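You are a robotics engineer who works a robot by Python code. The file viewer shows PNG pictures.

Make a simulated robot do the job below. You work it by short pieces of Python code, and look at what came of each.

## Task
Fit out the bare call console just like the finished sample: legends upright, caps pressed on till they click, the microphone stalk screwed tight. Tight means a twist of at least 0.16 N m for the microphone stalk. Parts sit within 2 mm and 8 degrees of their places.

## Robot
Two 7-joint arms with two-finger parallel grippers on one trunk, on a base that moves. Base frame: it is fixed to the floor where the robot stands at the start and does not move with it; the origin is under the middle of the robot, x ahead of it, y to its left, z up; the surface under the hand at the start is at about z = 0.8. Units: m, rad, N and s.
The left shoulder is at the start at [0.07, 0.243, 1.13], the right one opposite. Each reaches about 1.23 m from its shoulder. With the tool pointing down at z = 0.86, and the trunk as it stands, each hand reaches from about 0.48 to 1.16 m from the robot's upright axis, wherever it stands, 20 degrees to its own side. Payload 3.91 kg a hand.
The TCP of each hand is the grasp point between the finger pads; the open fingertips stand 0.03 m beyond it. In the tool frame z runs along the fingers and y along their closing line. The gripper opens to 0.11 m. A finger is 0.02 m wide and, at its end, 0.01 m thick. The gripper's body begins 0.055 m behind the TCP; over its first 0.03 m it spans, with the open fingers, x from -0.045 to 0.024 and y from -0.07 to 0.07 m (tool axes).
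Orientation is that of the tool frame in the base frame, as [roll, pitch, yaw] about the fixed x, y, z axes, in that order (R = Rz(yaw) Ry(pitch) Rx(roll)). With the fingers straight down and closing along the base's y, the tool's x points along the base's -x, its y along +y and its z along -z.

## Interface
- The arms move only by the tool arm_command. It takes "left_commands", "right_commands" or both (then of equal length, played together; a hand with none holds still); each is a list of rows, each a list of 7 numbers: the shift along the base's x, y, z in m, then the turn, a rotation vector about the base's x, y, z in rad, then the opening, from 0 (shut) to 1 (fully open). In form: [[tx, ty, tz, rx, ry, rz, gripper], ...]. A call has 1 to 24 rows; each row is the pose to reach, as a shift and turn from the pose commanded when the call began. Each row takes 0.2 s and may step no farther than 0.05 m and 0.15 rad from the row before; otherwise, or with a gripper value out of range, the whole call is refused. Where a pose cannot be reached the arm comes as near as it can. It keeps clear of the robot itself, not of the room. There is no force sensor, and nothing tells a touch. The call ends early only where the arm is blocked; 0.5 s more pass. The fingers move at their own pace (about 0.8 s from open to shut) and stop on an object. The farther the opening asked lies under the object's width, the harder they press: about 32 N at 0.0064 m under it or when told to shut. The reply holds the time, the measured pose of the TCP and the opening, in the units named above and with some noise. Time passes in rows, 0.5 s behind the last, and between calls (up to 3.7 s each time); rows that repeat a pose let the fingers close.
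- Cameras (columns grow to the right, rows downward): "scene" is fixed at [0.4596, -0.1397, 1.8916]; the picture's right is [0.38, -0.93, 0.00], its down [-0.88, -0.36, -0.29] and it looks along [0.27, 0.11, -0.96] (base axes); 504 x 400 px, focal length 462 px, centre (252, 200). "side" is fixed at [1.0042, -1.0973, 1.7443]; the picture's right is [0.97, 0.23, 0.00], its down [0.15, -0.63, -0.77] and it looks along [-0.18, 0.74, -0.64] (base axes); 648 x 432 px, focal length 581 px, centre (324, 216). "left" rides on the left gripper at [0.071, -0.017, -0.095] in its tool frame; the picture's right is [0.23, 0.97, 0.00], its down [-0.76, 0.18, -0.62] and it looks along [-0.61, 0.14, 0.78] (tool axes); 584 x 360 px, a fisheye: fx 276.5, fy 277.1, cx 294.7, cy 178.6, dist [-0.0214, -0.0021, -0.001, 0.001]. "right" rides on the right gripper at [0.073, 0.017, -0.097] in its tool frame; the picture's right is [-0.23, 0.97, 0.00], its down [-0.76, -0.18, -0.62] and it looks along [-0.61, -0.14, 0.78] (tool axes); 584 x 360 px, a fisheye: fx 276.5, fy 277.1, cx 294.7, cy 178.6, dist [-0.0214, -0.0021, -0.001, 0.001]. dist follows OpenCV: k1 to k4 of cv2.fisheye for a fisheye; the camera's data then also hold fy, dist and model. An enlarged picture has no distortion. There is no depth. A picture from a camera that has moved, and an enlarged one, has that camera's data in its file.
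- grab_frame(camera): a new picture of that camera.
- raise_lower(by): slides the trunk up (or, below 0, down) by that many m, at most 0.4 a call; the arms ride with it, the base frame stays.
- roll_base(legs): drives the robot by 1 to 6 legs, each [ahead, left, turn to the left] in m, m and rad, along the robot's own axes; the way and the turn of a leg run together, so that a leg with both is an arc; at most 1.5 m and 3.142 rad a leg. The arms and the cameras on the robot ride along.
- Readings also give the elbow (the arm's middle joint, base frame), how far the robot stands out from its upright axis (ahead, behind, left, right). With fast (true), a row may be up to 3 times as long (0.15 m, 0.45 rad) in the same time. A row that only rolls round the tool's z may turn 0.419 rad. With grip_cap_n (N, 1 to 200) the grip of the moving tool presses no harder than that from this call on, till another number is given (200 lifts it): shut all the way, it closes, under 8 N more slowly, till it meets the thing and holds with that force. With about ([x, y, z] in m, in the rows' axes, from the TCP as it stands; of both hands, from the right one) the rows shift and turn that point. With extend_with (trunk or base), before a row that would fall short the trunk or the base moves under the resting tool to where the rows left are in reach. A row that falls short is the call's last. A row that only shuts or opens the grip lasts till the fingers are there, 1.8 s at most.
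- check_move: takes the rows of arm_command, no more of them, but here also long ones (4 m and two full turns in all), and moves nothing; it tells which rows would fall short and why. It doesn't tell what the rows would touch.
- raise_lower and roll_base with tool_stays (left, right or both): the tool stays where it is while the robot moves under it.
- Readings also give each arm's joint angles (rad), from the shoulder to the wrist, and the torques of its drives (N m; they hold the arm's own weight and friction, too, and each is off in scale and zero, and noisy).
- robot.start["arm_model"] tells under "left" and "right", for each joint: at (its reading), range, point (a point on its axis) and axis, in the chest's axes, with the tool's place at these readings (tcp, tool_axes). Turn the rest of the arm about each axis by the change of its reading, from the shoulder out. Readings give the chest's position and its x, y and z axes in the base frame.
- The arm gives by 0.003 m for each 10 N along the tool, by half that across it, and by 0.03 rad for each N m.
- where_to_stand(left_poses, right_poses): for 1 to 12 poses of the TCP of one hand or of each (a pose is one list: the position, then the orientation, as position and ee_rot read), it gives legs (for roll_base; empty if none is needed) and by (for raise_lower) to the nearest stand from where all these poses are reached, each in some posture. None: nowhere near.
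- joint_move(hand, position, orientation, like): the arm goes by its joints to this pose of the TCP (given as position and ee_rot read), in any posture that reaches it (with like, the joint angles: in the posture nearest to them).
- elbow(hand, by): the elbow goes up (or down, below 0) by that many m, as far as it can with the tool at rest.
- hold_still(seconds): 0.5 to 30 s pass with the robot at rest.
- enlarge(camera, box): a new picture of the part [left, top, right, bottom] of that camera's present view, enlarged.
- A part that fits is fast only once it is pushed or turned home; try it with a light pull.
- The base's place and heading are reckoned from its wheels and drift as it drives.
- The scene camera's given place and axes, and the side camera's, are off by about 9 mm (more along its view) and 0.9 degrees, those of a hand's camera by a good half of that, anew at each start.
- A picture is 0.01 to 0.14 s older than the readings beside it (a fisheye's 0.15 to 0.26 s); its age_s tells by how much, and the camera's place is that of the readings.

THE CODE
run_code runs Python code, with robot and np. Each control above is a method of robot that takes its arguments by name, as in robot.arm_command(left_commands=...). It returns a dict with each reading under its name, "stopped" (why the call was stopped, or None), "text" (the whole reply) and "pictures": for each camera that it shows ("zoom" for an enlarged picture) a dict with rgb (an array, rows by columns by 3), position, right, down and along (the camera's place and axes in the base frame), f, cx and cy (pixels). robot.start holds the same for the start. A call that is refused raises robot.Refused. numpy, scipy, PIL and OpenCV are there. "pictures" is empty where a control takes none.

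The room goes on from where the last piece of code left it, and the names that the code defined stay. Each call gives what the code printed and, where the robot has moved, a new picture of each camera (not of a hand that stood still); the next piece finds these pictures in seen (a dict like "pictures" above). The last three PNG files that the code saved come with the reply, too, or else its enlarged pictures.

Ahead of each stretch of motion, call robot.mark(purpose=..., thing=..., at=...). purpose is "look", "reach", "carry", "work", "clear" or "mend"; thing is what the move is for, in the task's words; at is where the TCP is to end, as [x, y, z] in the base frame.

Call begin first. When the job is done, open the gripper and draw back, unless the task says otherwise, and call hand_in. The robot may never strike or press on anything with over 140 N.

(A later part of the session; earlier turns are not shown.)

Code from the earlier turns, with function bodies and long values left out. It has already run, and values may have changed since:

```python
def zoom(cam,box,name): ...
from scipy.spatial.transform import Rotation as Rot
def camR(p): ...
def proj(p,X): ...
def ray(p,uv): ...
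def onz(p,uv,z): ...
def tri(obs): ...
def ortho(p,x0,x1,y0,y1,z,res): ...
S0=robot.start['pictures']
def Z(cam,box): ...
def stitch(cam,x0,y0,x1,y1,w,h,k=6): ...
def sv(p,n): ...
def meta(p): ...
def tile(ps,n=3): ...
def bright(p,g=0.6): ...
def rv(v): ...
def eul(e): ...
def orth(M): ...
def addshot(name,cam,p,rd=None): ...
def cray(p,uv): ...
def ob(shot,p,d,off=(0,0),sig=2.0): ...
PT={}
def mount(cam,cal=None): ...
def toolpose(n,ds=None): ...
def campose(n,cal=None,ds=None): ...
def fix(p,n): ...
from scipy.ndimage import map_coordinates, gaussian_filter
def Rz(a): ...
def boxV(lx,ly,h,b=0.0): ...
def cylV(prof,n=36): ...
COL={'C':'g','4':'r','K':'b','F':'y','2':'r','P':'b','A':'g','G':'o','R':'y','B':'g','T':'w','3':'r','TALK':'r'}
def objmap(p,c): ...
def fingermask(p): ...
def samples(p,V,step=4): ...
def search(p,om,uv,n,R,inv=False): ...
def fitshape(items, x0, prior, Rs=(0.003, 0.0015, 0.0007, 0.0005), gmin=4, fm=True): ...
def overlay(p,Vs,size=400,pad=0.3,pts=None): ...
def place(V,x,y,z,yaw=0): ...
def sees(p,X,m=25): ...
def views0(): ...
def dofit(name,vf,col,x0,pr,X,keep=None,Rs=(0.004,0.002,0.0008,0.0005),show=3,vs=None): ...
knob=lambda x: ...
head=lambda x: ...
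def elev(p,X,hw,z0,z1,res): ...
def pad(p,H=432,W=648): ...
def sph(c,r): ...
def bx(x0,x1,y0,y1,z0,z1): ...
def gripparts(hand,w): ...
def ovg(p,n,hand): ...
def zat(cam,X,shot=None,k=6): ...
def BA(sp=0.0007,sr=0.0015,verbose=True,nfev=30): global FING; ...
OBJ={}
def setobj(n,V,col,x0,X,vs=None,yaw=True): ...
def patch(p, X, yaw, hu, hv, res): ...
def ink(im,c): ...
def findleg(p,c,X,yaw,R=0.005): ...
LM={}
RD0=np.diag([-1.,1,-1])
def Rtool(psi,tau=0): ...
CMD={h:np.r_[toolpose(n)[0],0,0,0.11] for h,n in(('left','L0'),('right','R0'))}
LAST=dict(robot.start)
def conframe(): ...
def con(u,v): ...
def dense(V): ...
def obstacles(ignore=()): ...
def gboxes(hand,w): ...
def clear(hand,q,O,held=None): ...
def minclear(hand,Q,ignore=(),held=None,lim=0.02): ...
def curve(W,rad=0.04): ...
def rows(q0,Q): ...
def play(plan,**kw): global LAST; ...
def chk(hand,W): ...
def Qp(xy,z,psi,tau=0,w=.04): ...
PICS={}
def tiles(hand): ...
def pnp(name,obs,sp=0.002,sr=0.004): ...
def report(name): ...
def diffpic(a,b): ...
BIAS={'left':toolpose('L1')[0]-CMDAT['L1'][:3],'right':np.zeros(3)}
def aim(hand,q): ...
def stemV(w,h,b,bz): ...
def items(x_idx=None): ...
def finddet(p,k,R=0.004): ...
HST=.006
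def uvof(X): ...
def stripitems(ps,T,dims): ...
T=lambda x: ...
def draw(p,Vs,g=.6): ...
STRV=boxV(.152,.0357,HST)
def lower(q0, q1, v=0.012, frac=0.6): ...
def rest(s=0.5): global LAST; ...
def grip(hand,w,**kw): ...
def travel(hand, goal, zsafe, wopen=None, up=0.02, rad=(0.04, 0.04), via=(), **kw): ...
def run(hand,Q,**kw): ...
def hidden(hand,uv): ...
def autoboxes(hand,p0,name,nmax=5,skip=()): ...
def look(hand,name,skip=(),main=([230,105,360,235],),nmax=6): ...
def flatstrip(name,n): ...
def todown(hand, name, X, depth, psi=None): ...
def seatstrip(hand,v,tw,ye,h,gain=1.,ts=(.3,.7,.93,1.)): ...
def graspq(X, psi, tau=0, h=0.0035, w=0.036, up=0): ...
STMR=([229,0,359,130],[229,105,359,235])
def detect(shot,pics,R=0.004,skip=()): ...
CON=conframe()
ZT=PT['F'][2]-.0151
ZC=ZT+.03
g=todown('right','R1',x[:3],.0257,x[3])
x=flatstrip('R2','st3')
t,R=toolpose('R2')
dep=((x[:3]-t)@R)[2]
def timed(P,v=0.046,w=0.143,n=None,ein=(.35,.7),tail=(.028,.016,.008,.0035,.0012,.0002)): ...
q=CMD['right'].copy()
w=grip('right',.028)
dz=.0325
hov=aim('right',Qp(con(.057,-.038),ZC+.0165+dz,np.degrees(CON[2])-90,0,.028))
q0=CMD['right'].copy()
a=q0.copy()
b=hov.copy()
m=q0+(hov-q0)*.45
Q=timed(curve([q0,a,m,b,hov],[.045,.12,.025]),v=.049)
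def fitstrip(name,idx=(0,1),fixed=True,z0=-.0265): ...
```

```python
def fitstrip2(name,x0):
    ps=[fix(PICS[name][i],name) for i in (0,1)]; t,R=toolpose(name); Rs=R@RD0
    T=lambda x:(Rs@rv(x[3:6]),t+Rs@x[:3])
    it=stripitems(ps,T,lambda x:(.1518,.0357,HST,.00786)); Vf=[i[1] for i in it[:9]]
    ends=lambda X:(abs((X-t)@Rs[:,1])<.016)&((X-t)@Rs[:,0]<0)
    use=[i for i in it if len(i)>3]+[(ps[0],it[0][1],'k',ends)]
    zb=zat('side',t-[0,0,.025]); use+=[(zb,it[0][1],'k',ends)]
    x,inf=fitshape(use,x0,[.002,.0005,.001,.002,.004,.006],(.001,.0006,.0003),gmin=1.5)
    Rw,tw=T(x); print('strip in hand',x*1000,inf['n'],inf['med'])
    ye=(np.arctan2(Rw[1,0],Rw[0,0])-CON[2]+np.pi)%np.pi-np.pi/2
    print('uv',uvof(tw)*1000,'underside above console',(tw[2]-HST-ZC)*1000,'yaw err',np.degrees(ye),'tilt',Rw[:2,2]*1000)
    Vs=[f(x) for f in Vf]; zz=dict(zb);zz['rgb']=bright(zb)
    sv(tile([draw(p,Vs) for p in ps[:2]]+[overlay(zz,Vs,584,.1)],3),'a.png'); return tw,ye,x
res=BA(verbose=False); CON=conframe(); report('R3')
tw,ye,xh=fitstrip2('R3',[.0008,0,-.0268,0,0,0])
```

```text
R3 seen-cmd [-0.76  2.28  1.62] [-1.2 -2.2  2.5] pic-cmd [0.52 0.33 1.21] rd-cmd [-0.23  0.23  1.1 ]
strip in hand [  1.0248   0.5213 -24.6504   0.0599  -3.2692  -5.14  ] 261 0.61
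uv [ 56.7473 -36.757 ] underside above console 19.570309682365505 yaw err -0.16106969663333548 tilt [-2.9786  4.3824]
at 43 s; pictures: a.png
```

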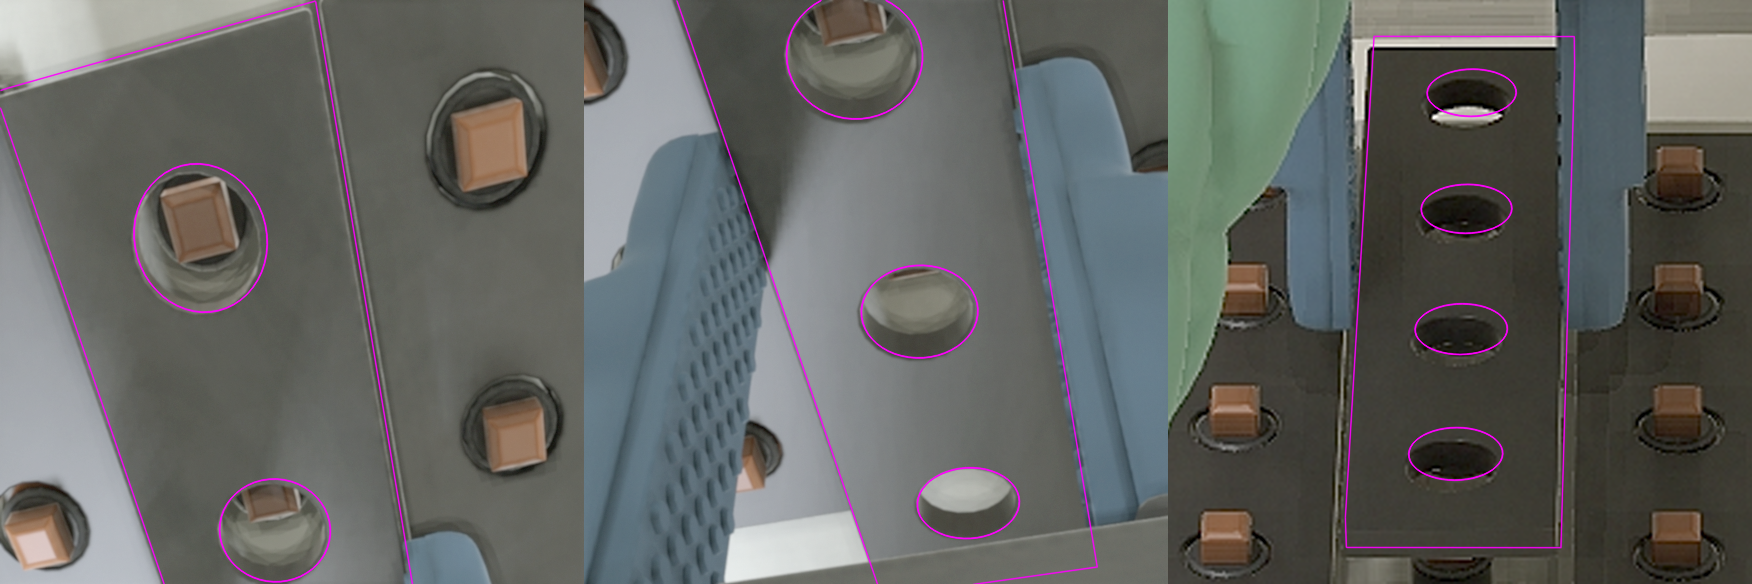

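```python
def fitstrip2(name,x0,pr=(.002,.0005,.001,.002,.003,.006)):
    ps=[fix(PICS[name][i],name) for i in (0,1)]; t,R=toolpose(name); Rs=R@RD0
    T=lambda x:(Rs@rv(x[3:6]),t+Rs@x[:3])
    it=stripitems(ps,T,lambda x:(.1518,.0357,HST,.00786)); Vf=[i[1] for i in it[:9]]
    ends=lambda X:(abs((X-t)@Rs[:,1])<.016)&((X-t)@Rs[:,0]<0)
    use=[i for i in it if len(i)>3 and i[2]=='l'][3:]+[(ps[0],it[0][1],'k',ends)]*2
    zb=zat('side',t-[0,0,.025]); use+=[(zb,it[0][1],'k',lambda X:abs((X-t)@Rs[:,1])<.014)]*4
    x,inf=fitshape(use,x0,pr,(.002,.001,.0006,.0003),gmin=3)
    Rw,tw=T(x); print('strip in hand',x*1000,inf['n'],inf['med'])
    ye=(np.arctan2(Rw[1,0],Rw[0,0])-CON[2]+np.pi)%np.pi-np.pi/2
    print('uv',uvof(tw)*1000,'underside above console',(tw[2]-HST-ZC)*1000,'yaw err',np.degrees(ye),'tilt',Rw[:2,2]*1000)
    Vs=[f(x) for f in Vf]; zz=dict(zb);zz['rgb']=bright(zb)
    sv(tile([draw(p,Vs) for p in ps[:2]]+[overlay(zz,Vs,584,.1)]+[bright(p,.45) for p in ps],3),'a.png'); return tw,ye,x
tw,ye,xh=fitstrip2('R3',[.0008,0,-.0266,0,0,0])
```

```text
strip in hand [  1.5681   0.1075 -25.6439   0.0394 -14.4093  -3.7682] 274 0.14
uv [ 57.2932 -37.1677] underside above console 18.57692439926606 yaw err -0.0836686864337056 tilt [-5.511 15.23 ]
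at 43 s; pictures: a.png
```

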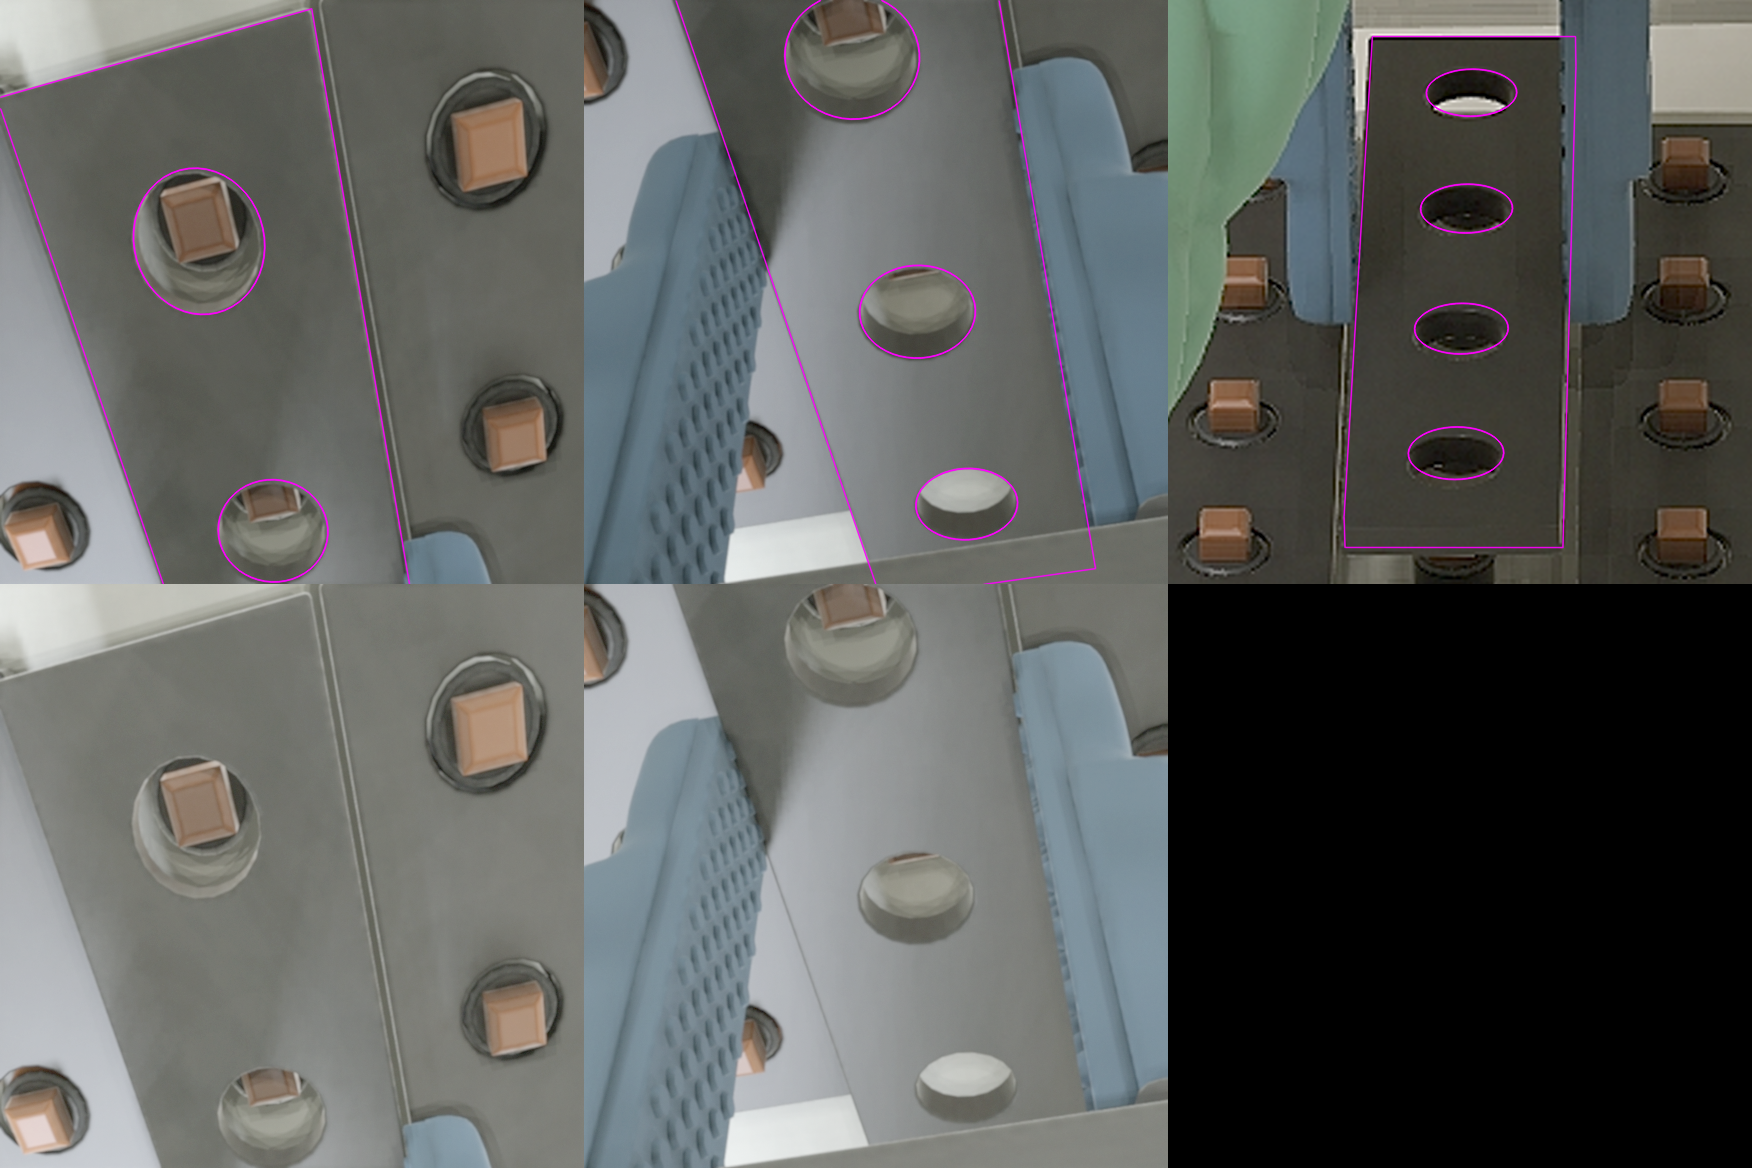

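```python
tw=np.r_[con(.0574,-.0373),ZC+HST+.0178]
seatstrip('right',-.038,tw,0,.0068,gain=.8,ts=(.3,.68,.92,.99,1.))
ps=look('right','R4',main=STMR); tw,ye,xh=fitstrip2('R4',[.0016,0,-.0266,0,-.005,-.003],(.001,.0003,.0005,.001,.002,.004))
```

```text
t 44.3 right n 5 cmd [0.6526 0.221  0.8672] -76.8 err [-1.4 -0.6  1.3] [-1.1 -4.   1.8] w 0.0348
R4 marks k00 k01 k10 k20 k21 kt0 | bad [] rms 0.33
R4 seen-cmd [-1.32 -0.13  2.12] [-1.5 -1.7  2. ] pic-cmd [-3.15 -0.08  2.23] rd-cmd [-1.41 -0.56  1.3 ]
strip in hand [  1.6094  -1.8458 -24.8771   0.0245  -5.3482  -2.4507] 293 0.07
uv [ 59.2434 -40.7851] underside above console 8.841185084830784 yaw err -0.03692349237185489 tilt [-2.9908  6.6753]
at 44 s; pictures: scene, right, side, a.png
```

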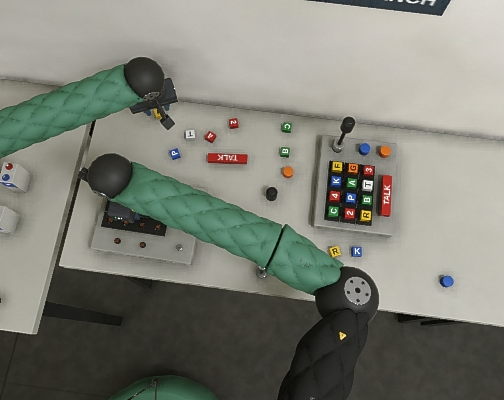

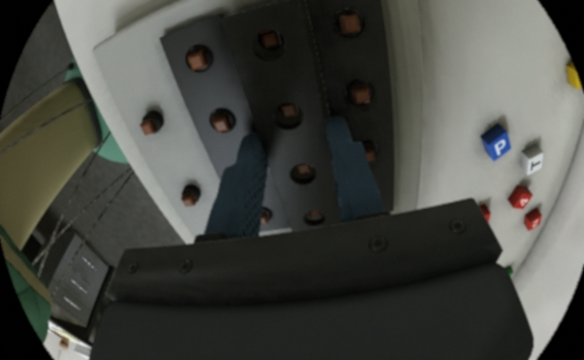

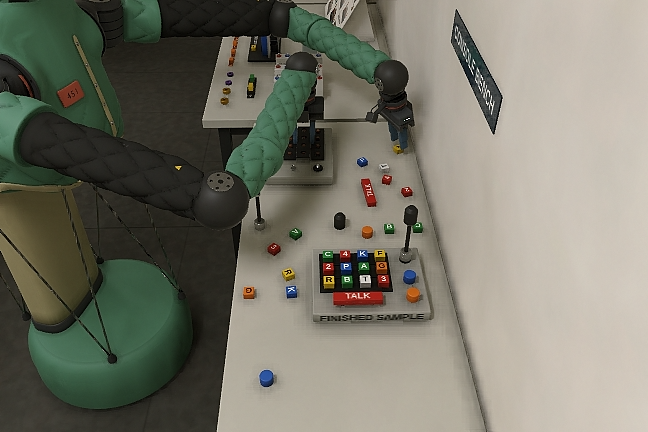

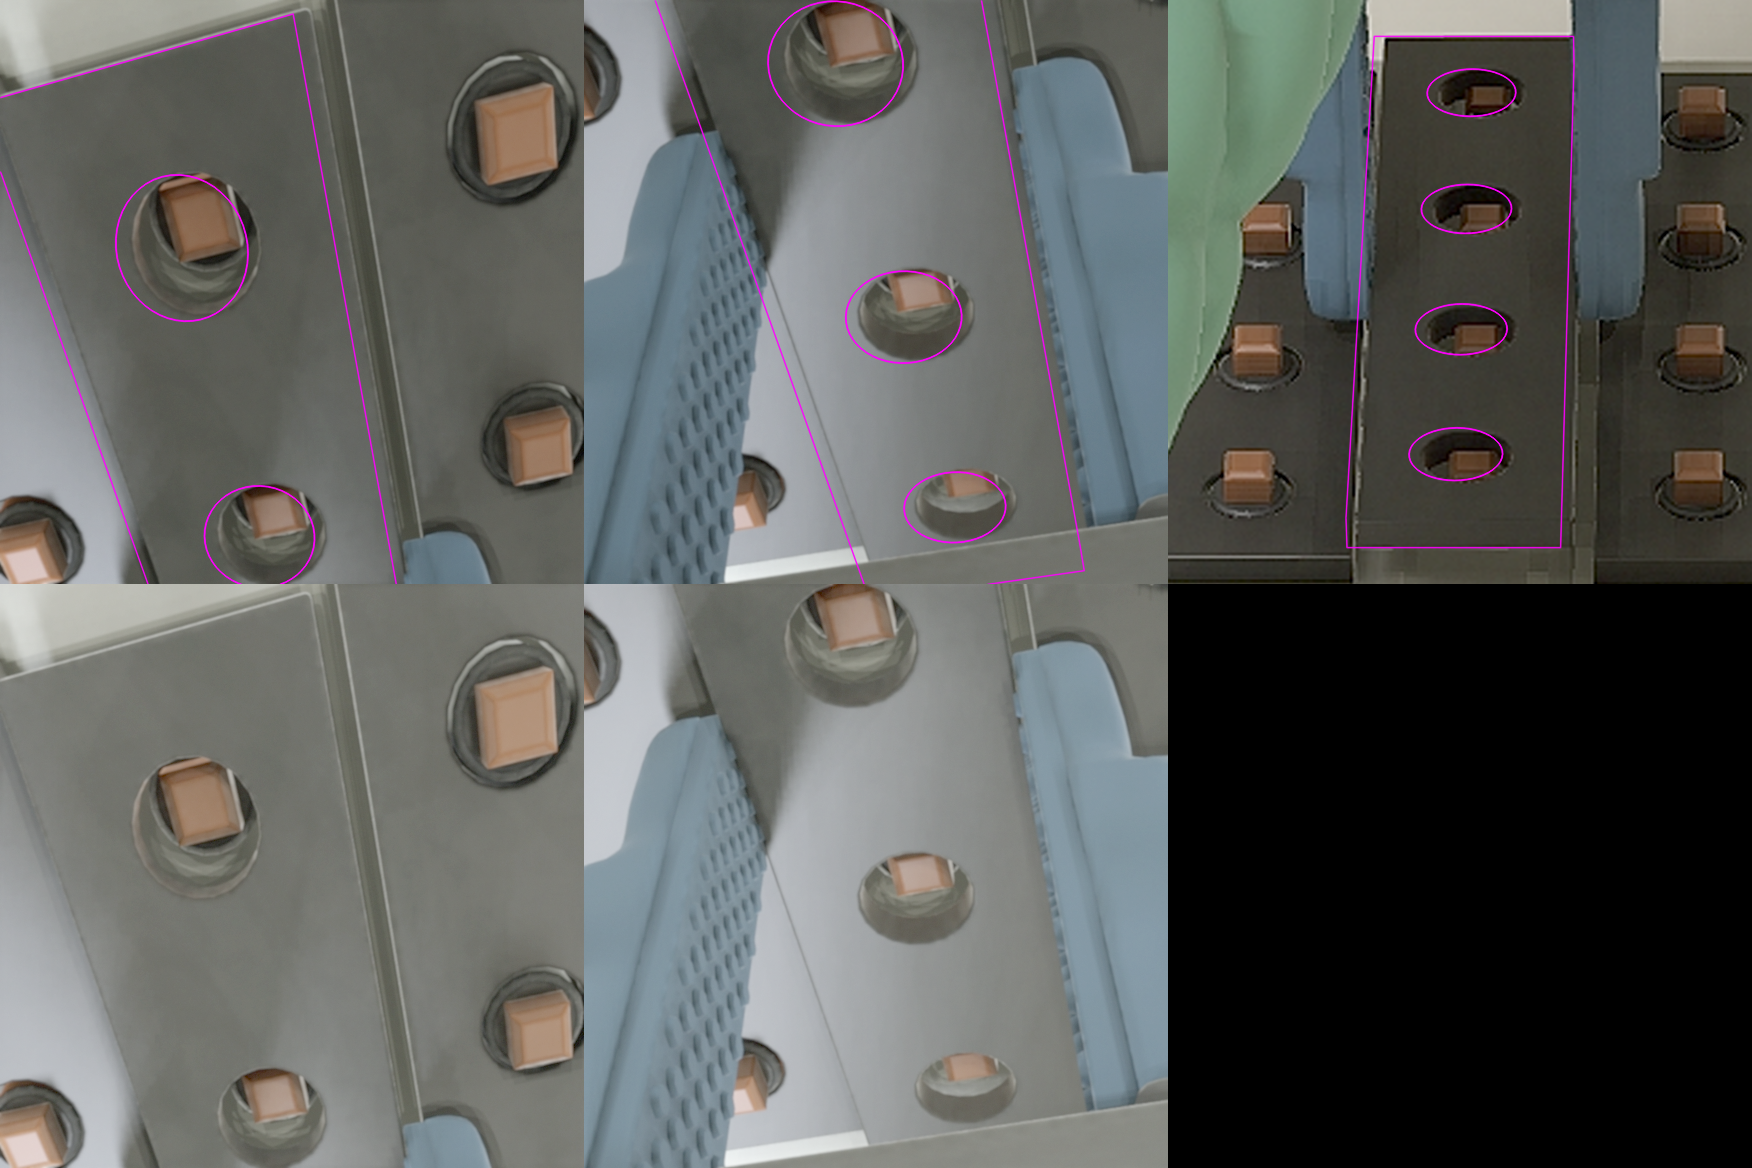

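```python
def held(name,xh):
    t,R=toolpose(name); tw=t+R@RD0@np.array(xh); print('uv',uvof(tw)*1000,'underside',(tw[2]-HST-ZC)*1000); return tw
XH=[.0017,.0001,-.0262]
tw=held('R4',XH)
seatstrip('right',-.038,tw,0,.0066,gain=.9,ts=(.5,1.))
ps=look('right','R5',main=STMR); tw=held('R5',XH)
if np.linalg.norm(con(.057,-.038)-tw[:2])<.0012:
    seatstrip('right',-.038,tw,0,.0038,gain=.6,ts=(.3,.85,1.))
    ps=look('right','R6',main=STMR); tw=held('R6',XH)
zb=zat('side',tw); o_=np.zeros((584,584,3),np.uint8); o_[:432]=bright(zb)[:,32:616]
sv(tile([bright(p,.45) for p in ps[:2]]+[o_],3),'a.png')
```

```text
uv [ 59.3329 -38.8373] underside 7.521132966960664
t 44.9 right n 2 cmd [0.6529 0.2232 0.8663] -76.8 err [-1.5  0.5  0.7] [-1.6 -2.   1.8] w 0.0348
R5 marks k00 k01 k10 k11 k20 k21 | bad [] rms 0.9
R5 seen-cmd [-0.78 -0.89  2.08] [-2.8 -1.5  1.7] pic-cmd [-1.56  0.85  2.77] rd-cmd [-1.46  0.53  0.72]
uv [ 58.1245 -37.7465] underside 6.565404219996962
t 45.6 right n 3 cmd [0.6526 0.2238 0.8635] -76.8 err [-1.  -0.1  2.3] [ 0.8 -3.5  1.8] w 0.0348
R6 marks k00 k01 k10 k11 k12 k13 k20 k21 | bad [] rms 0.52
R6 seen-cmd [-0.14  0.48  3.03] [-0.5 -2.8  1.7] pic-cmd [0.21 0.53 4.48] rd-cmd [-0.96 -0.1   2.29]
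uv [ 56.208  -36.9139] underside 4.746622311926241
at 46 s; pictures: scene, right, side, a.png
```

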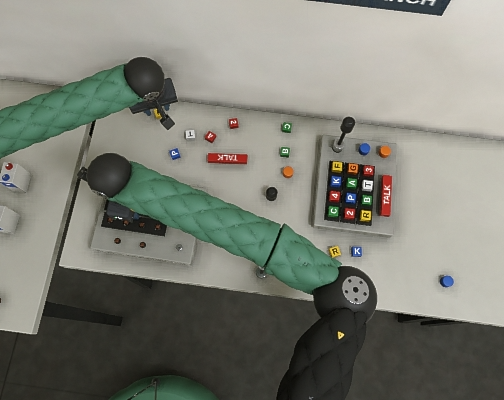

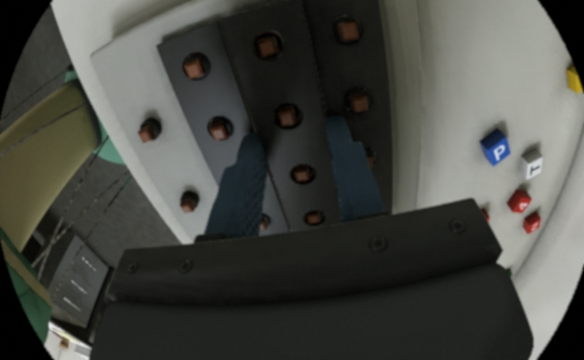

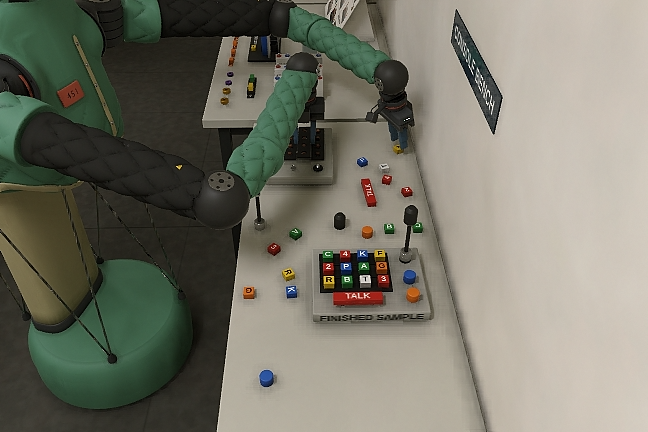

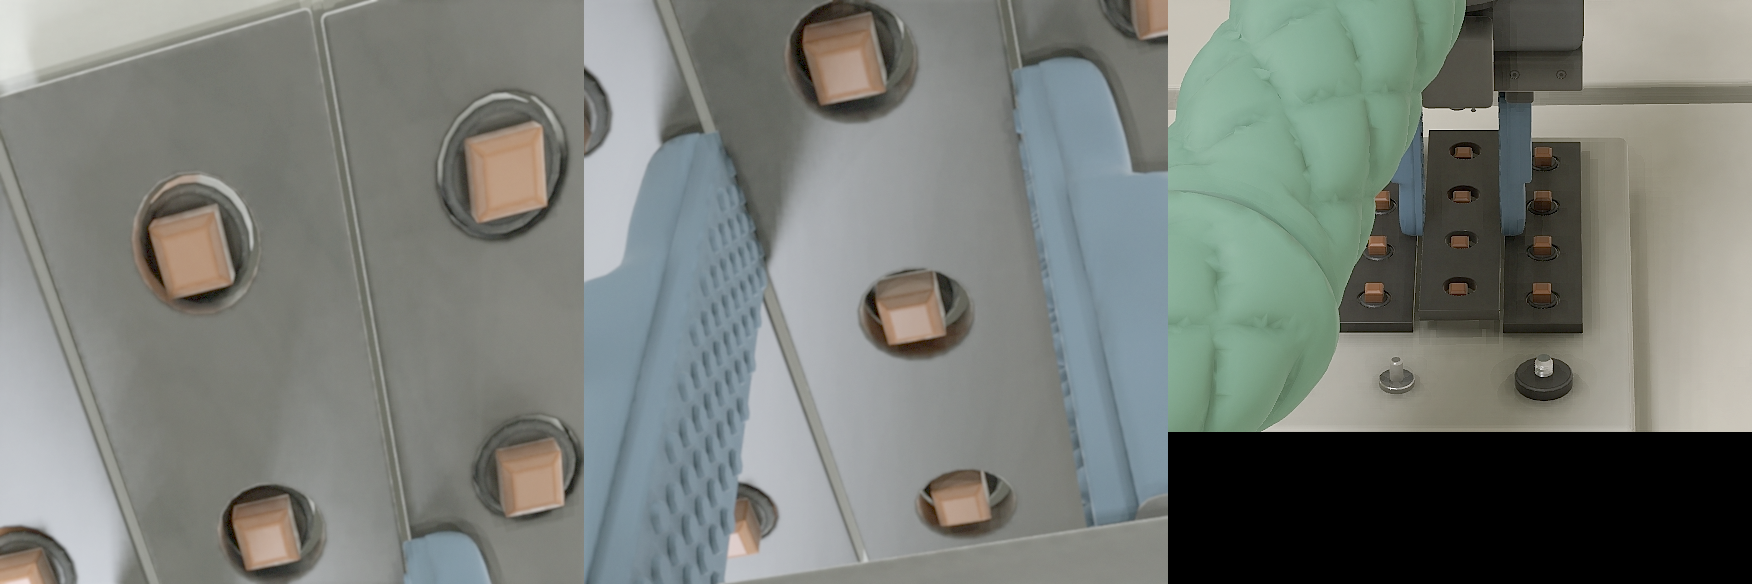

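```python
robot.mark(purpose='clear',thing='black strip for the middle key row',at=(CMD['right'][:3]+[0,0,.04]).tolist())
w=grip('right',.042); print(w)
OBJ['st3']['pose']=np.r_[con(.057,-.038),ZC,CON[2]-np.pi/2]
ps=look('right','R7',main=STMR)
zb=zat('side',np.r_[con(.057,-.038),ZC]); Vs=[place(STRV,*OBJ[n]['pose']) for n in('st1','st2','st3')]
o_=np.zeros((584,584,3),np.uint8); o_[:432]=bright(zb,.5)[:,32:616]
sv(tile([bright(p,.45) for p in ps[:2]]+[o_],3),'a.png')
```

```text
t 46.4 right n 1 cmd [0.6526 0.2238 0.8635] -76.8 err [-1.1  0.7  3.4] [-1.6 -2.   1.8] w 0.0416
0.0416
R7 marks k00 k01 k10 k11 k12 k13 k20 k21 k23 kt0 | bad [] rms 0.37
R7 seen-cmd [-0.87  0.78  2.05] [-0.6 -0.4  1.6] pic-cmd [-0.38  0.97  2.65] rd-cmd [-1.06  0.7   3.39]
at 46 s; pictures: scene, right, side, a.png
```

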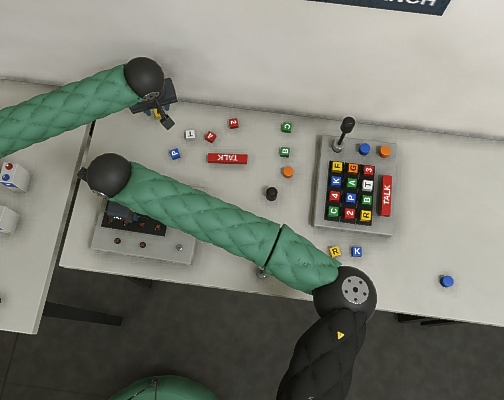

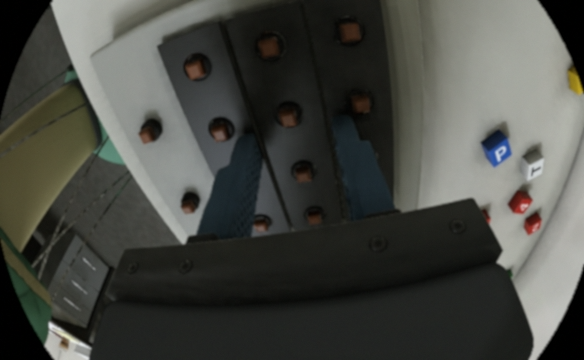

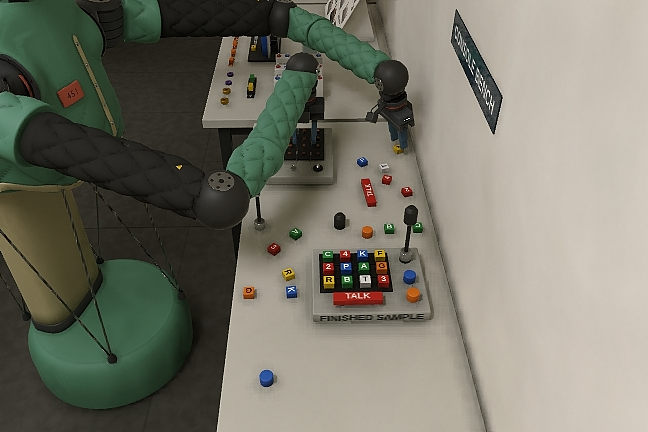

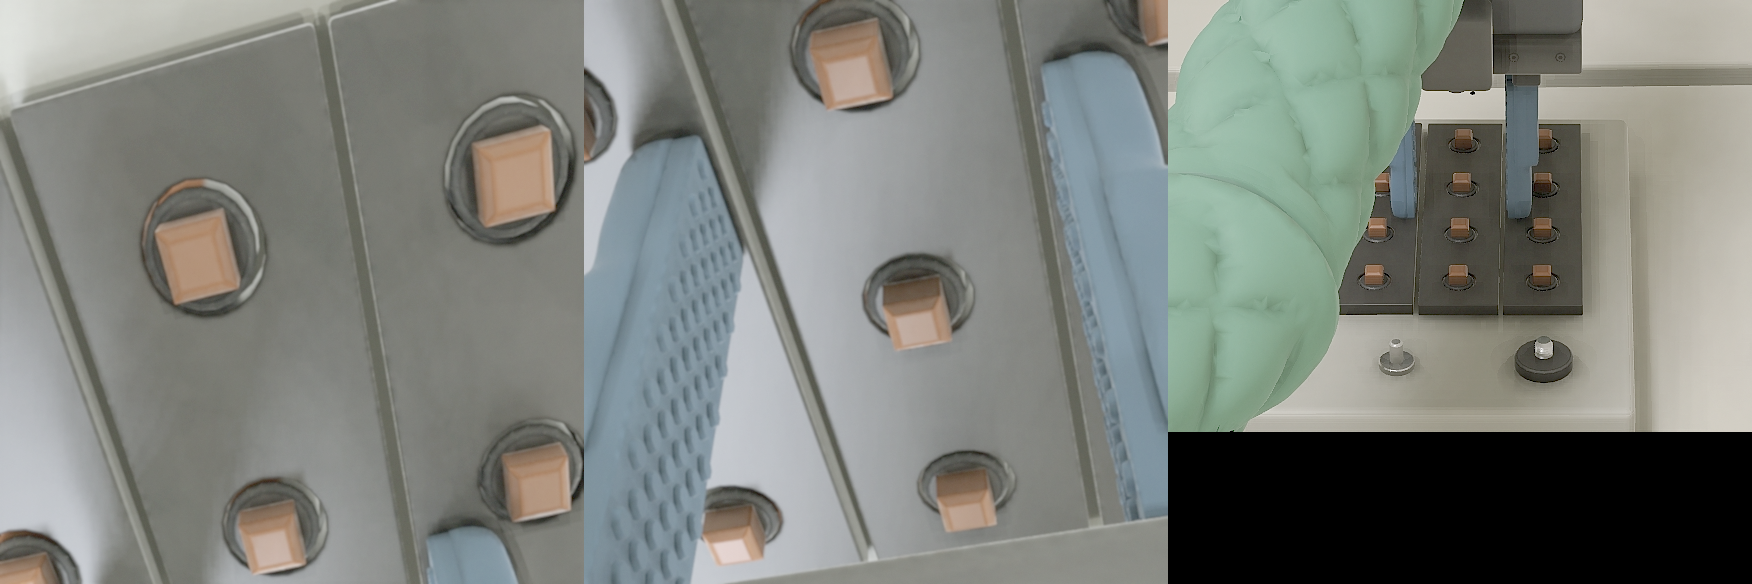

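```python
def timed2(P,v=.048,w=.145,a=.014,aw=.07,fin=.004):
    keep=np.r_[True,np.abs(np.diff(P,axis=0)).max(1)>1e-9]; P=P[keep]
    M=P[:,:5]*[1,1,1,.2,.2]; s=np.r_[0,np.cumsum(np.linalg.norm(np.diff(M,axis=0),axis=1))]
    S=np.linspace(0,s[-1],400); P=np.array([np.interp(S,s,P[:,k]) for k in range(6)]).T; ds=S[1]
    Ps=np.array([gaussian_filter(np.r_[2*c[0]-c[20:0:-1],c,2*c[-1]-c[-2:-22:-1]],3)[20:-20] for c in P.T]).T
    d1=np.gradient(Ps,ds,axis=0); d2=np.gradient(d1,ds,axis=0)
    vm=np.minimum.reduce([v/np.maximum(np.linalg.norm(d1[:,:3],axis=1),1e-6),w/np.maximum(np.hypot(d1[:,3],d1[:,4]),1e-6),np.sqrt(1.3*a/np.maximum(np.linalg.norm(d2[:,:3],axis=1),1e-6))])
    vm[0]=1e-3; vm[-1]=1e-3
    for i in range(1,400): vm[i]=min(vm[i],np.sqrt(vm[i-1]**2+2*1.3*a*ds))
    for i in range(398,-1,-1): vm[i]=min(vm[i],np.sqrt(vm[i+1]**2+2*a*ds*(.5 if S[-1]-S[i]<.012 else 1)))
    T=np.r_[0,np.cumsum(2*ds/(vm[1:]+vm[:-1]))]; n=int(np.ceil(T[-1])); tt=np.arange(1,n+1)*T[-1]/n
    return np.array([np.interp(tt,T,P[:,k]) for k in range(6)]).T
def arc(q0,goal,zs,r0=.05,r1=.05,via=(),rot=(0.,1.),wv=None):
    q0=np.array(q0,float); goal=np.array(goal,float); a=q0.copy(); a[2]=max(zs,q0[2]+.002); b=goal.copy(); b[2]=max(zs,goal[2]+.002)
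    a[3:5]+=(goal-q0)[3:5]*rot[0]; b[3:5]=q0[3:5]+(goal-q0)[3:5]*rot[1]
    W=[q0,a]
    pts=[a[:3]]+[np.array(x,float) for x in via]+[b[:3]]; L=np.r_[0,np.cumsum([np.linalg.norm(y-x) for x,y in zip(pts,pts[1:])])]
    for x,l in zip(via,L[1:-1]): m=a+(b-a)*l/L[-1]; m[:3]=x; W.append(m)
    return curve(W+[b,goal],[r0]+[.12]*len(via)+[r1])
def go(hand,P,ignore=(),held=None,lim=.02,need=.004,dry=False,wheld=None):
    kw={}; Q=timed2(P)
    if len(Q)>24:
        for v,w,a in((.048,.2,.014),(.055,.24,.016),(.062,.28,.018),(.07,.3,.02)):
            Q=timed2(P,v=v,w=w,a=a); kw={'fast':True}
            if len(Q)<=24: break
    C=P[::4].copy(); C[:,:3]+=BIAS[hand]
    if wheld: C[:,5]=wheld
    mc=minclear(hand,C,ignore,held,lim); print('rows',len(Q),kw,mc)
    assert all(d[0]>need*1000 for d in mc.values()),'too close'
    txt=robot.check_move(**{hand+'_commands':rows(CMD[hand],Q)})['text']
    if 'every row is in reach' not in txt: print(txt); raise RuntimeError('reach')
    if not dry: return play({hand:Q},**kw)
BIAS['right']=np.array([-.001,.0006,.0022])
o=OBJ['G']['pose']; hov=aim('right',graspq([o[0],o[1],ZT],np.degrees(o[3]),0,up=.022))
P=arc(CMD['right'],hov,.985,.07,.08)
robot.mark(purpose='reach',thing='key cap G',at=(hov[:3]-[0,0,.022]).tolist())
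go('right',P,lim=.05,need=.001); print(LAST['right_elbow'])
ps=look('right','R8',main=STMR[1:])
```

```text
rows 21 {} {'st1': (0.5, 'tip', 0), 'st2': (0.5, 'tip', 0), 'st3': (3.0, 'tip', 0), 'console': (6.1, 'tip', 0), 'posts': (2.4, 'tip', 0), 'stalk': (42.9, 'tip', 19), 'G': (14.0, 'tip', 36)}
Traceback (most recent call last):
  File "code47", line 38, in <module>
    go('right',P,lim=.05,need=.001); print(LAST['right_elbow'])
    ~~^^^^^^^^^^^^^^^^^^^^^^^^^^^^^
  File "code47", line 30, in go
    assert all(d[0]>need*1000 for d in mc.values()),'too close'
           ~~~^^^^^^^^^^^^^^^^^^^^^^^^^^^^^^^^^^^^^
AssertionError: too close
at 46 s; pictures: none, as the robot has not moved
```

```python
def go(hand,P,ignore=(),held=None,lim=.02,need=.003,dry=False,wheld=None,**kw):
    Q=timed2(P)
    if len(Q)>24:
        for v,w,a in((.048,.2,.014),(.055,.24,.016),(.062,.28,.018),(.07,.3,.02)):
            Q=timed2(P,v=v,w=w,a=a); kw['fast']=True
            if len(Q)<=24: break
    C=np.vstack([P[::3],P[-1:]]); C[:,:3]+=BIAS[hand]
    if wheld: C[:,5]=wheld
    mc=minclear(hand,C,ignore,held,lim); print('rows',len(Q),kw,mc)
    m0=minclear(hand,C[:1],ignore,held,lim)
    assert all(d[0]>need*1000 or (k in m0 and d[0]>m0[k][0]-.7) for k,d in mc.items()),'too close'
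    txt=robot.check_move(**{hand+'_commands':rows(CMD[hand],Q)})['text']
    if 'every row is in reach' not in txt: print(txt); raise RuntimeError('reach')
    if not dry: return play({hand:Q},**kw)
robot.mark(purpose='reach',thing='key cap G',at=(hov[:3]-[0,0,.022]).tolist())
go('right',P,lim=.05); print(LAST['right_elbow'])
ps=look('right','R8',main=STMR[1:])
ps=look('left','L12'); sv(tile(PICS['L12'][:2],2),'a.png')
```

```text
rows 21 {} {'st1': (0.5, 'tip', 0), 'st2': (0.5, 'tip', 0), 'st3': (3.0, 'tip', 0), 'console': (6.1, 'tip', 0), 'posts': (2.4, 'tip', 0), 'stalk': (43.2, 'tip', 26), 'G': (12.5, 'tip', 49)}
t 51.7 right n 21 cmd [ 0.6703 -0.3198  0.8529] -75.6 err [0.1 0.3 2.5] [ 0.1 -0.4  0.9] w 0.037
[0.3415, -0.7062, 1.0606]
R8 marks K s2 G R sR sB | bad [] rms 0.14
R8 seen-cmd [0.16 0.11 2.58] [ 1.2 -1.   1.2] pic-cmd [0.34 0.56 3.19] rd-cmd [0.11 0.32 2.5 ]
L12 marks F | bad [] rms 0.04
L12 seen-cmd [-0.89  1.44  1.1 ] [-0.6 -4.2 -0.3] pic-cmd [-0.9   2.51  0.62] rd-cmd [-0.9   1.21  2.14]
at 52 s; pictures: scene, right, side, a.png
```

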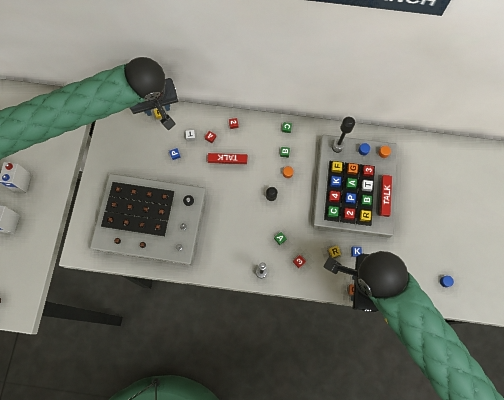

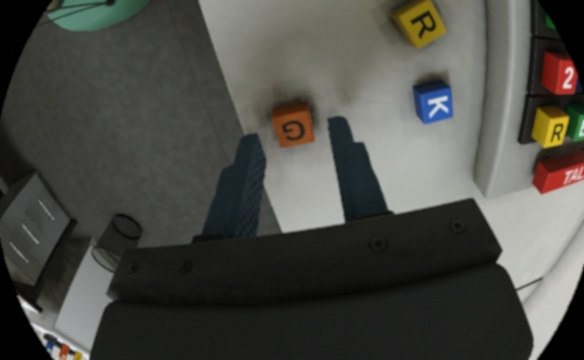

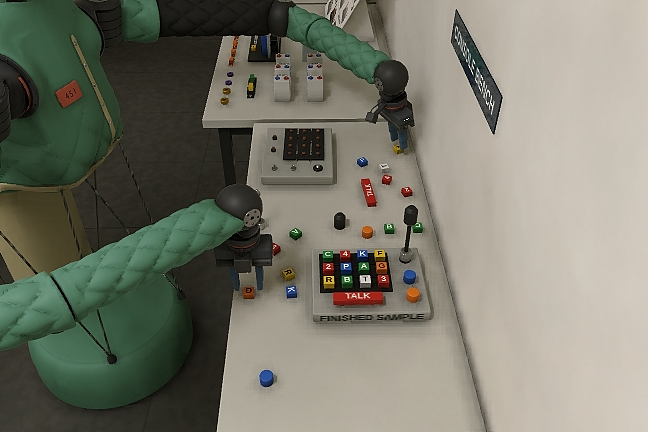

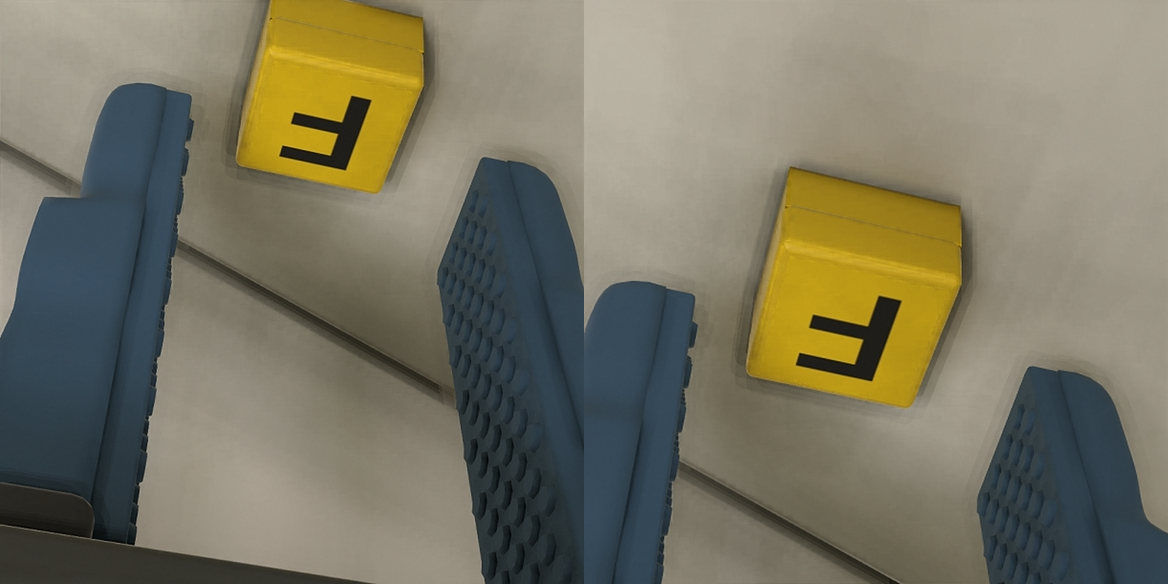

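```python
def capV(w,h,b,ly=None):
    ly=ly or w; V=[]
    for sx in(-1,1):
        for sy in(-1,1):
            for a in np.linspace(0,np.pi/2,4): 
                V+=[[sx*(w/2-b+b*np.sin(a)),sy*(ly/2-b),h-b+b*np.cos(a)],[sx*(w/2-b),sy*(ly/2-b+b*np.sin(a)),h-b+b*np.cos(a)]]
            V+=[[sx*w/2,sy*ly/2,0],[sx*w/2,sy*ly/2,h*.5]]
    return np.unique(np.round(V,9),axis=0) if False else np.array(V)
res=BA(verbose=False); CON=conframe(); ZT=PT['F'][2]-.0151; ZC=ZT+.03; print(CON,ZT)
ims=[]
for n,c in(('L12','F'),('R8','G'),('R8','K'),('R8','R'),('L3','P'),('L8','P'),('L7','A')):
    ps=[fix(p,n) for p in PICS[n]]; ps=[p for p in ps if sees(p,PT[c]-[0,0,.007],90)]
    if not ps: continue
    p=max(ps,key=lambda p:p['f']); vf=lambda x:place(capV(x[3],x[4],.001),x[0],x[1],PT[c][2]-x[4],x[2])
    x,inf=fitshape([(p,vf,COL[c])],[*PT[c][:2],OBJ[c]['pose'][3],.022,.015],[.003,.003,.05,.003,.003],(.001,.0005,.0003),fm=COL[c]!='b')
    print(n,c,(x[:2]-PT[c][:2])*1000,np.degrees(x[2]-OBJ[c]['pose'][3]).round(2),x[3:]*1000,inf['n'],inf['med']); ims.append(overlay(p,[vf(x)],400))
sv(tile(ims,4),'a.png')
```

```text
[0.676  0.2859 0.2307] 0.7996132349295983
L12 F [-0.024  -0.1392] -0.18 [21.5462 14.5544] 174 0.13
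R8 G [-0.0095  0.0443] -0.15 [21.6527 14.5215] 180 0.15
R8 K [-0.1069  0.0441] 0.29 [21.5156 14.5043] 127 0.12
R8 R [ 0.0238 -0.0139] 0.09 [21.6212 14.725 ] 164 0.17
L3 P [-0.1505  0.1529] -0.06 [21.552  14.6956] 80 0.07
L8 P [-0.2761  0.146 ] 0.0 [21.5275 14.7213] 66 0.11
L7 A [-0.0523 -0.0275] -0.15 [21.5449 14.6087] 65 0.17
at 52 s; pictures: a.png
```

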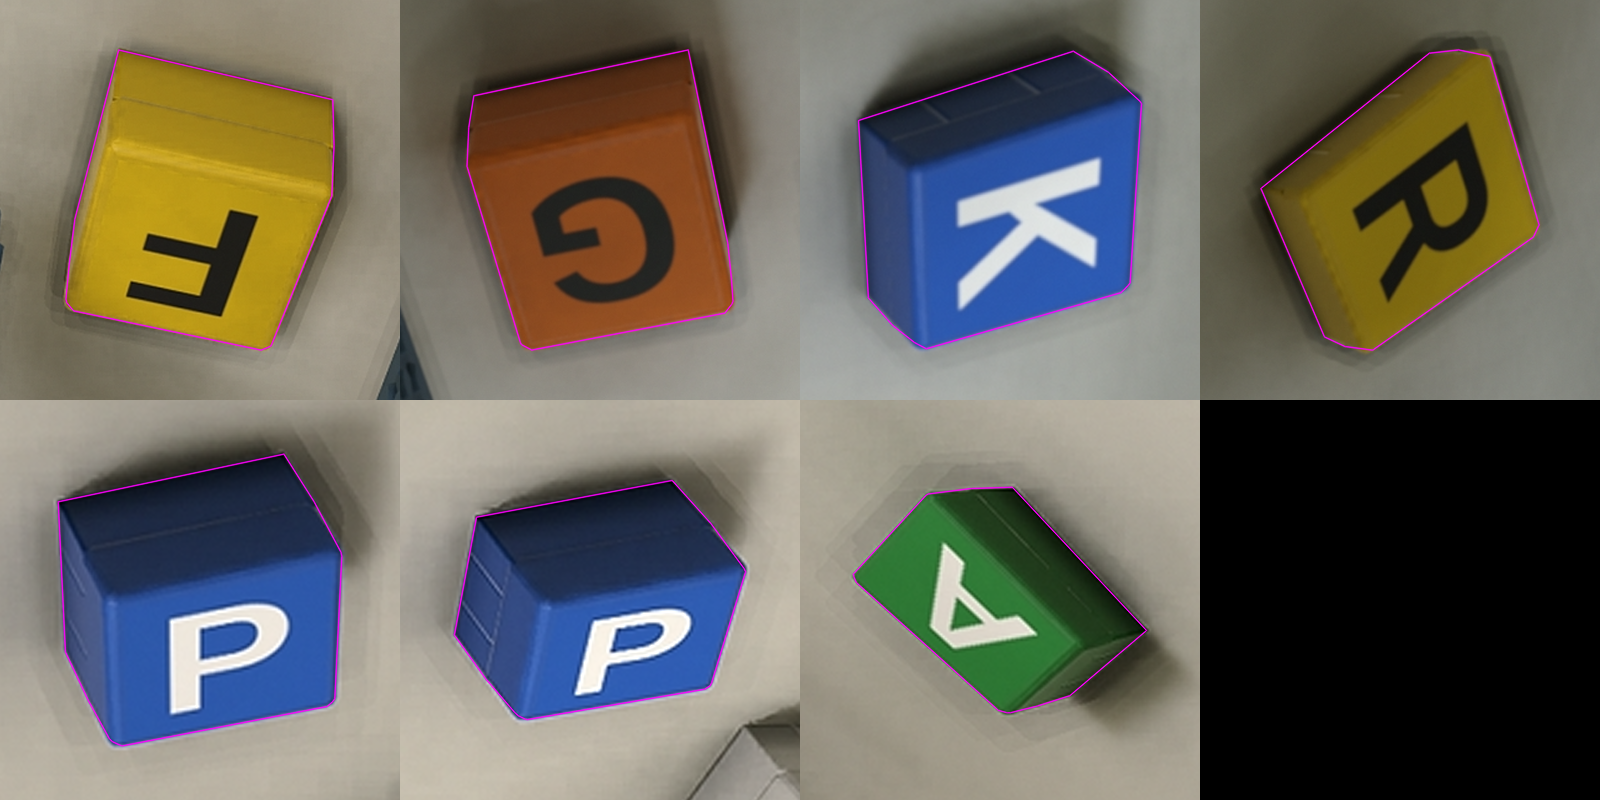

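```python
CAPM=capV(.02157,.0146,.001)-[0,0,.0146]; BARM=capV(.02157,.0146,.001,.0996)-[0,0,.0146]
NS=[100]
def nm(hand): NS[0]+=1; return hand[0].upper()+str(NS[0])
def cbox(hand,X,name=None,w=110):
    q=CMD[hand]; R=Rtool(q[3],q[4]); m,M=mount(hand); p=dict(S0[hand]); p['position']=q[:3]+BIAS[hand]+R@m; p['right'],p['down'],p['along']=M@R.T
    uv=proj(p,X)[0]; return [int(uv[0]-w/2),int(max(0,uv[1]-w/2)),int(uv[0]-w/2)+w,int(max(0,uv[1]-w/2))+w]
HOLD={}
def fitcap(name,c,Rw,tw,pr=(.003,.003,.002,.004,.004,.03),col=None,pi=0):
    p=fix(PICS[name][pi],name); V=BARM if c=='TALK' else CAPM
    vf=lambda x:V@(rv(x[3:])@Rw).T+tw+x[:3]
    x,inf=fitshape([(p,vf,col or COL[c])],np.zeros(6),pr,(.0025,.001,.0005,.0003))
    return rv(x[3:])@Rw,tw+x[:3],inf,draw(p,[vf(x)],.8)
def descend(hand,g,ts=(.22,.58,.86,.98,1.),**kw):
    q0=CMD[hand].copy(); Q=[]
    for t in ts:
        q=q0+(g-q0)*min(1,t*1.8); q[2]=q0[2]+(g[2]-q0[2])*t; Q.append(q)
    return play({hand:np.array(Q)},**kw)
def pickcap(hand,c,psi,tau=0):
    o=OBJ[c]['pose']; X=PT[c].copy()
    g=aim(hand,graspq([X[0],X[1],ZT],psi,tau,.0045 if tau else .0035,CMD[hand][5])); g[3]=CMD[hand][3]+(g[3]-CMD[hand][3]+np.pi)%(2*np.pi)-np.pi
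    descend(hand,g,grip_cap_n=200); w=grip(hand,.013); assert .018<w<.0235,w
    LM.pop(c,None); n=nm(hand); look(hand,n,main=[cbox(hand,X-[0,0,.006],w=130 if c=='TALK' else 100)],nmax=3)
    Rw,tw,inf,im=fitcap(n,c,Rz(o[3]),X); t,R=toolpose(n)
    Y,s=findleg(fix(PICS[n][0],n),c,tw,np.arctan2(Rw[1,0],Rw[0,0]),.003)
    print('cap moved',(tw-X)*1000,'rot',np.degrees(Rot.from_matrix(Rw@Rz(o[3]).T).as_rotvec()).round(2),inf['n'],inf['med'],'legend-outline',None if Y is None else (Y-tw)*1000,round(s,2))
    HOLD[hand]={'c':c,'R':R.T@Rw,'t':(tw-t)@R,'pick':n}; print('in tool',HOLD[hand]['t']*1000); return im
robot.mark(purpose='reach',thing='key cap F',at=graspq([*PT['F'][:2],ZT],39.8,12,.0045)[:3].tolist())
im=pickcap('left','F',39.8,12); sv(im,'a.png')
```

```text
t 52.8 left n 5 cmd [0.9067 0.2893 0.8324] 39.8 err [-1.3 -0.2  1.4] [ 1.1 -3.7  0.6] w 0.037
t 53.6 left n 1 cmd [0.9067 0.2893 0.8324] 39.8 err [-1.3 -0.2  1.9] [ 1.7 -4.5  0.6] w 0.0214
L101 no marks
L101 seen-cmd [-1.84  1.34  2.2 ] [ 1.9 -3.6  1.1] pic-cmd [-2.42  2.9   2.46] rd-cmd [-1.26 -0.21  1.93]
cap moved [-0.8406 -0.292  -0.0628] rot [ 0.   -0.01 -0.06] 150 0.09 legend-outline [0.0404 0.2002 0.    ] 0.92
in tool [-0.8407 -0.0169 20.5588]
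at 54 s; pictures: scene, left, side, a.png
```

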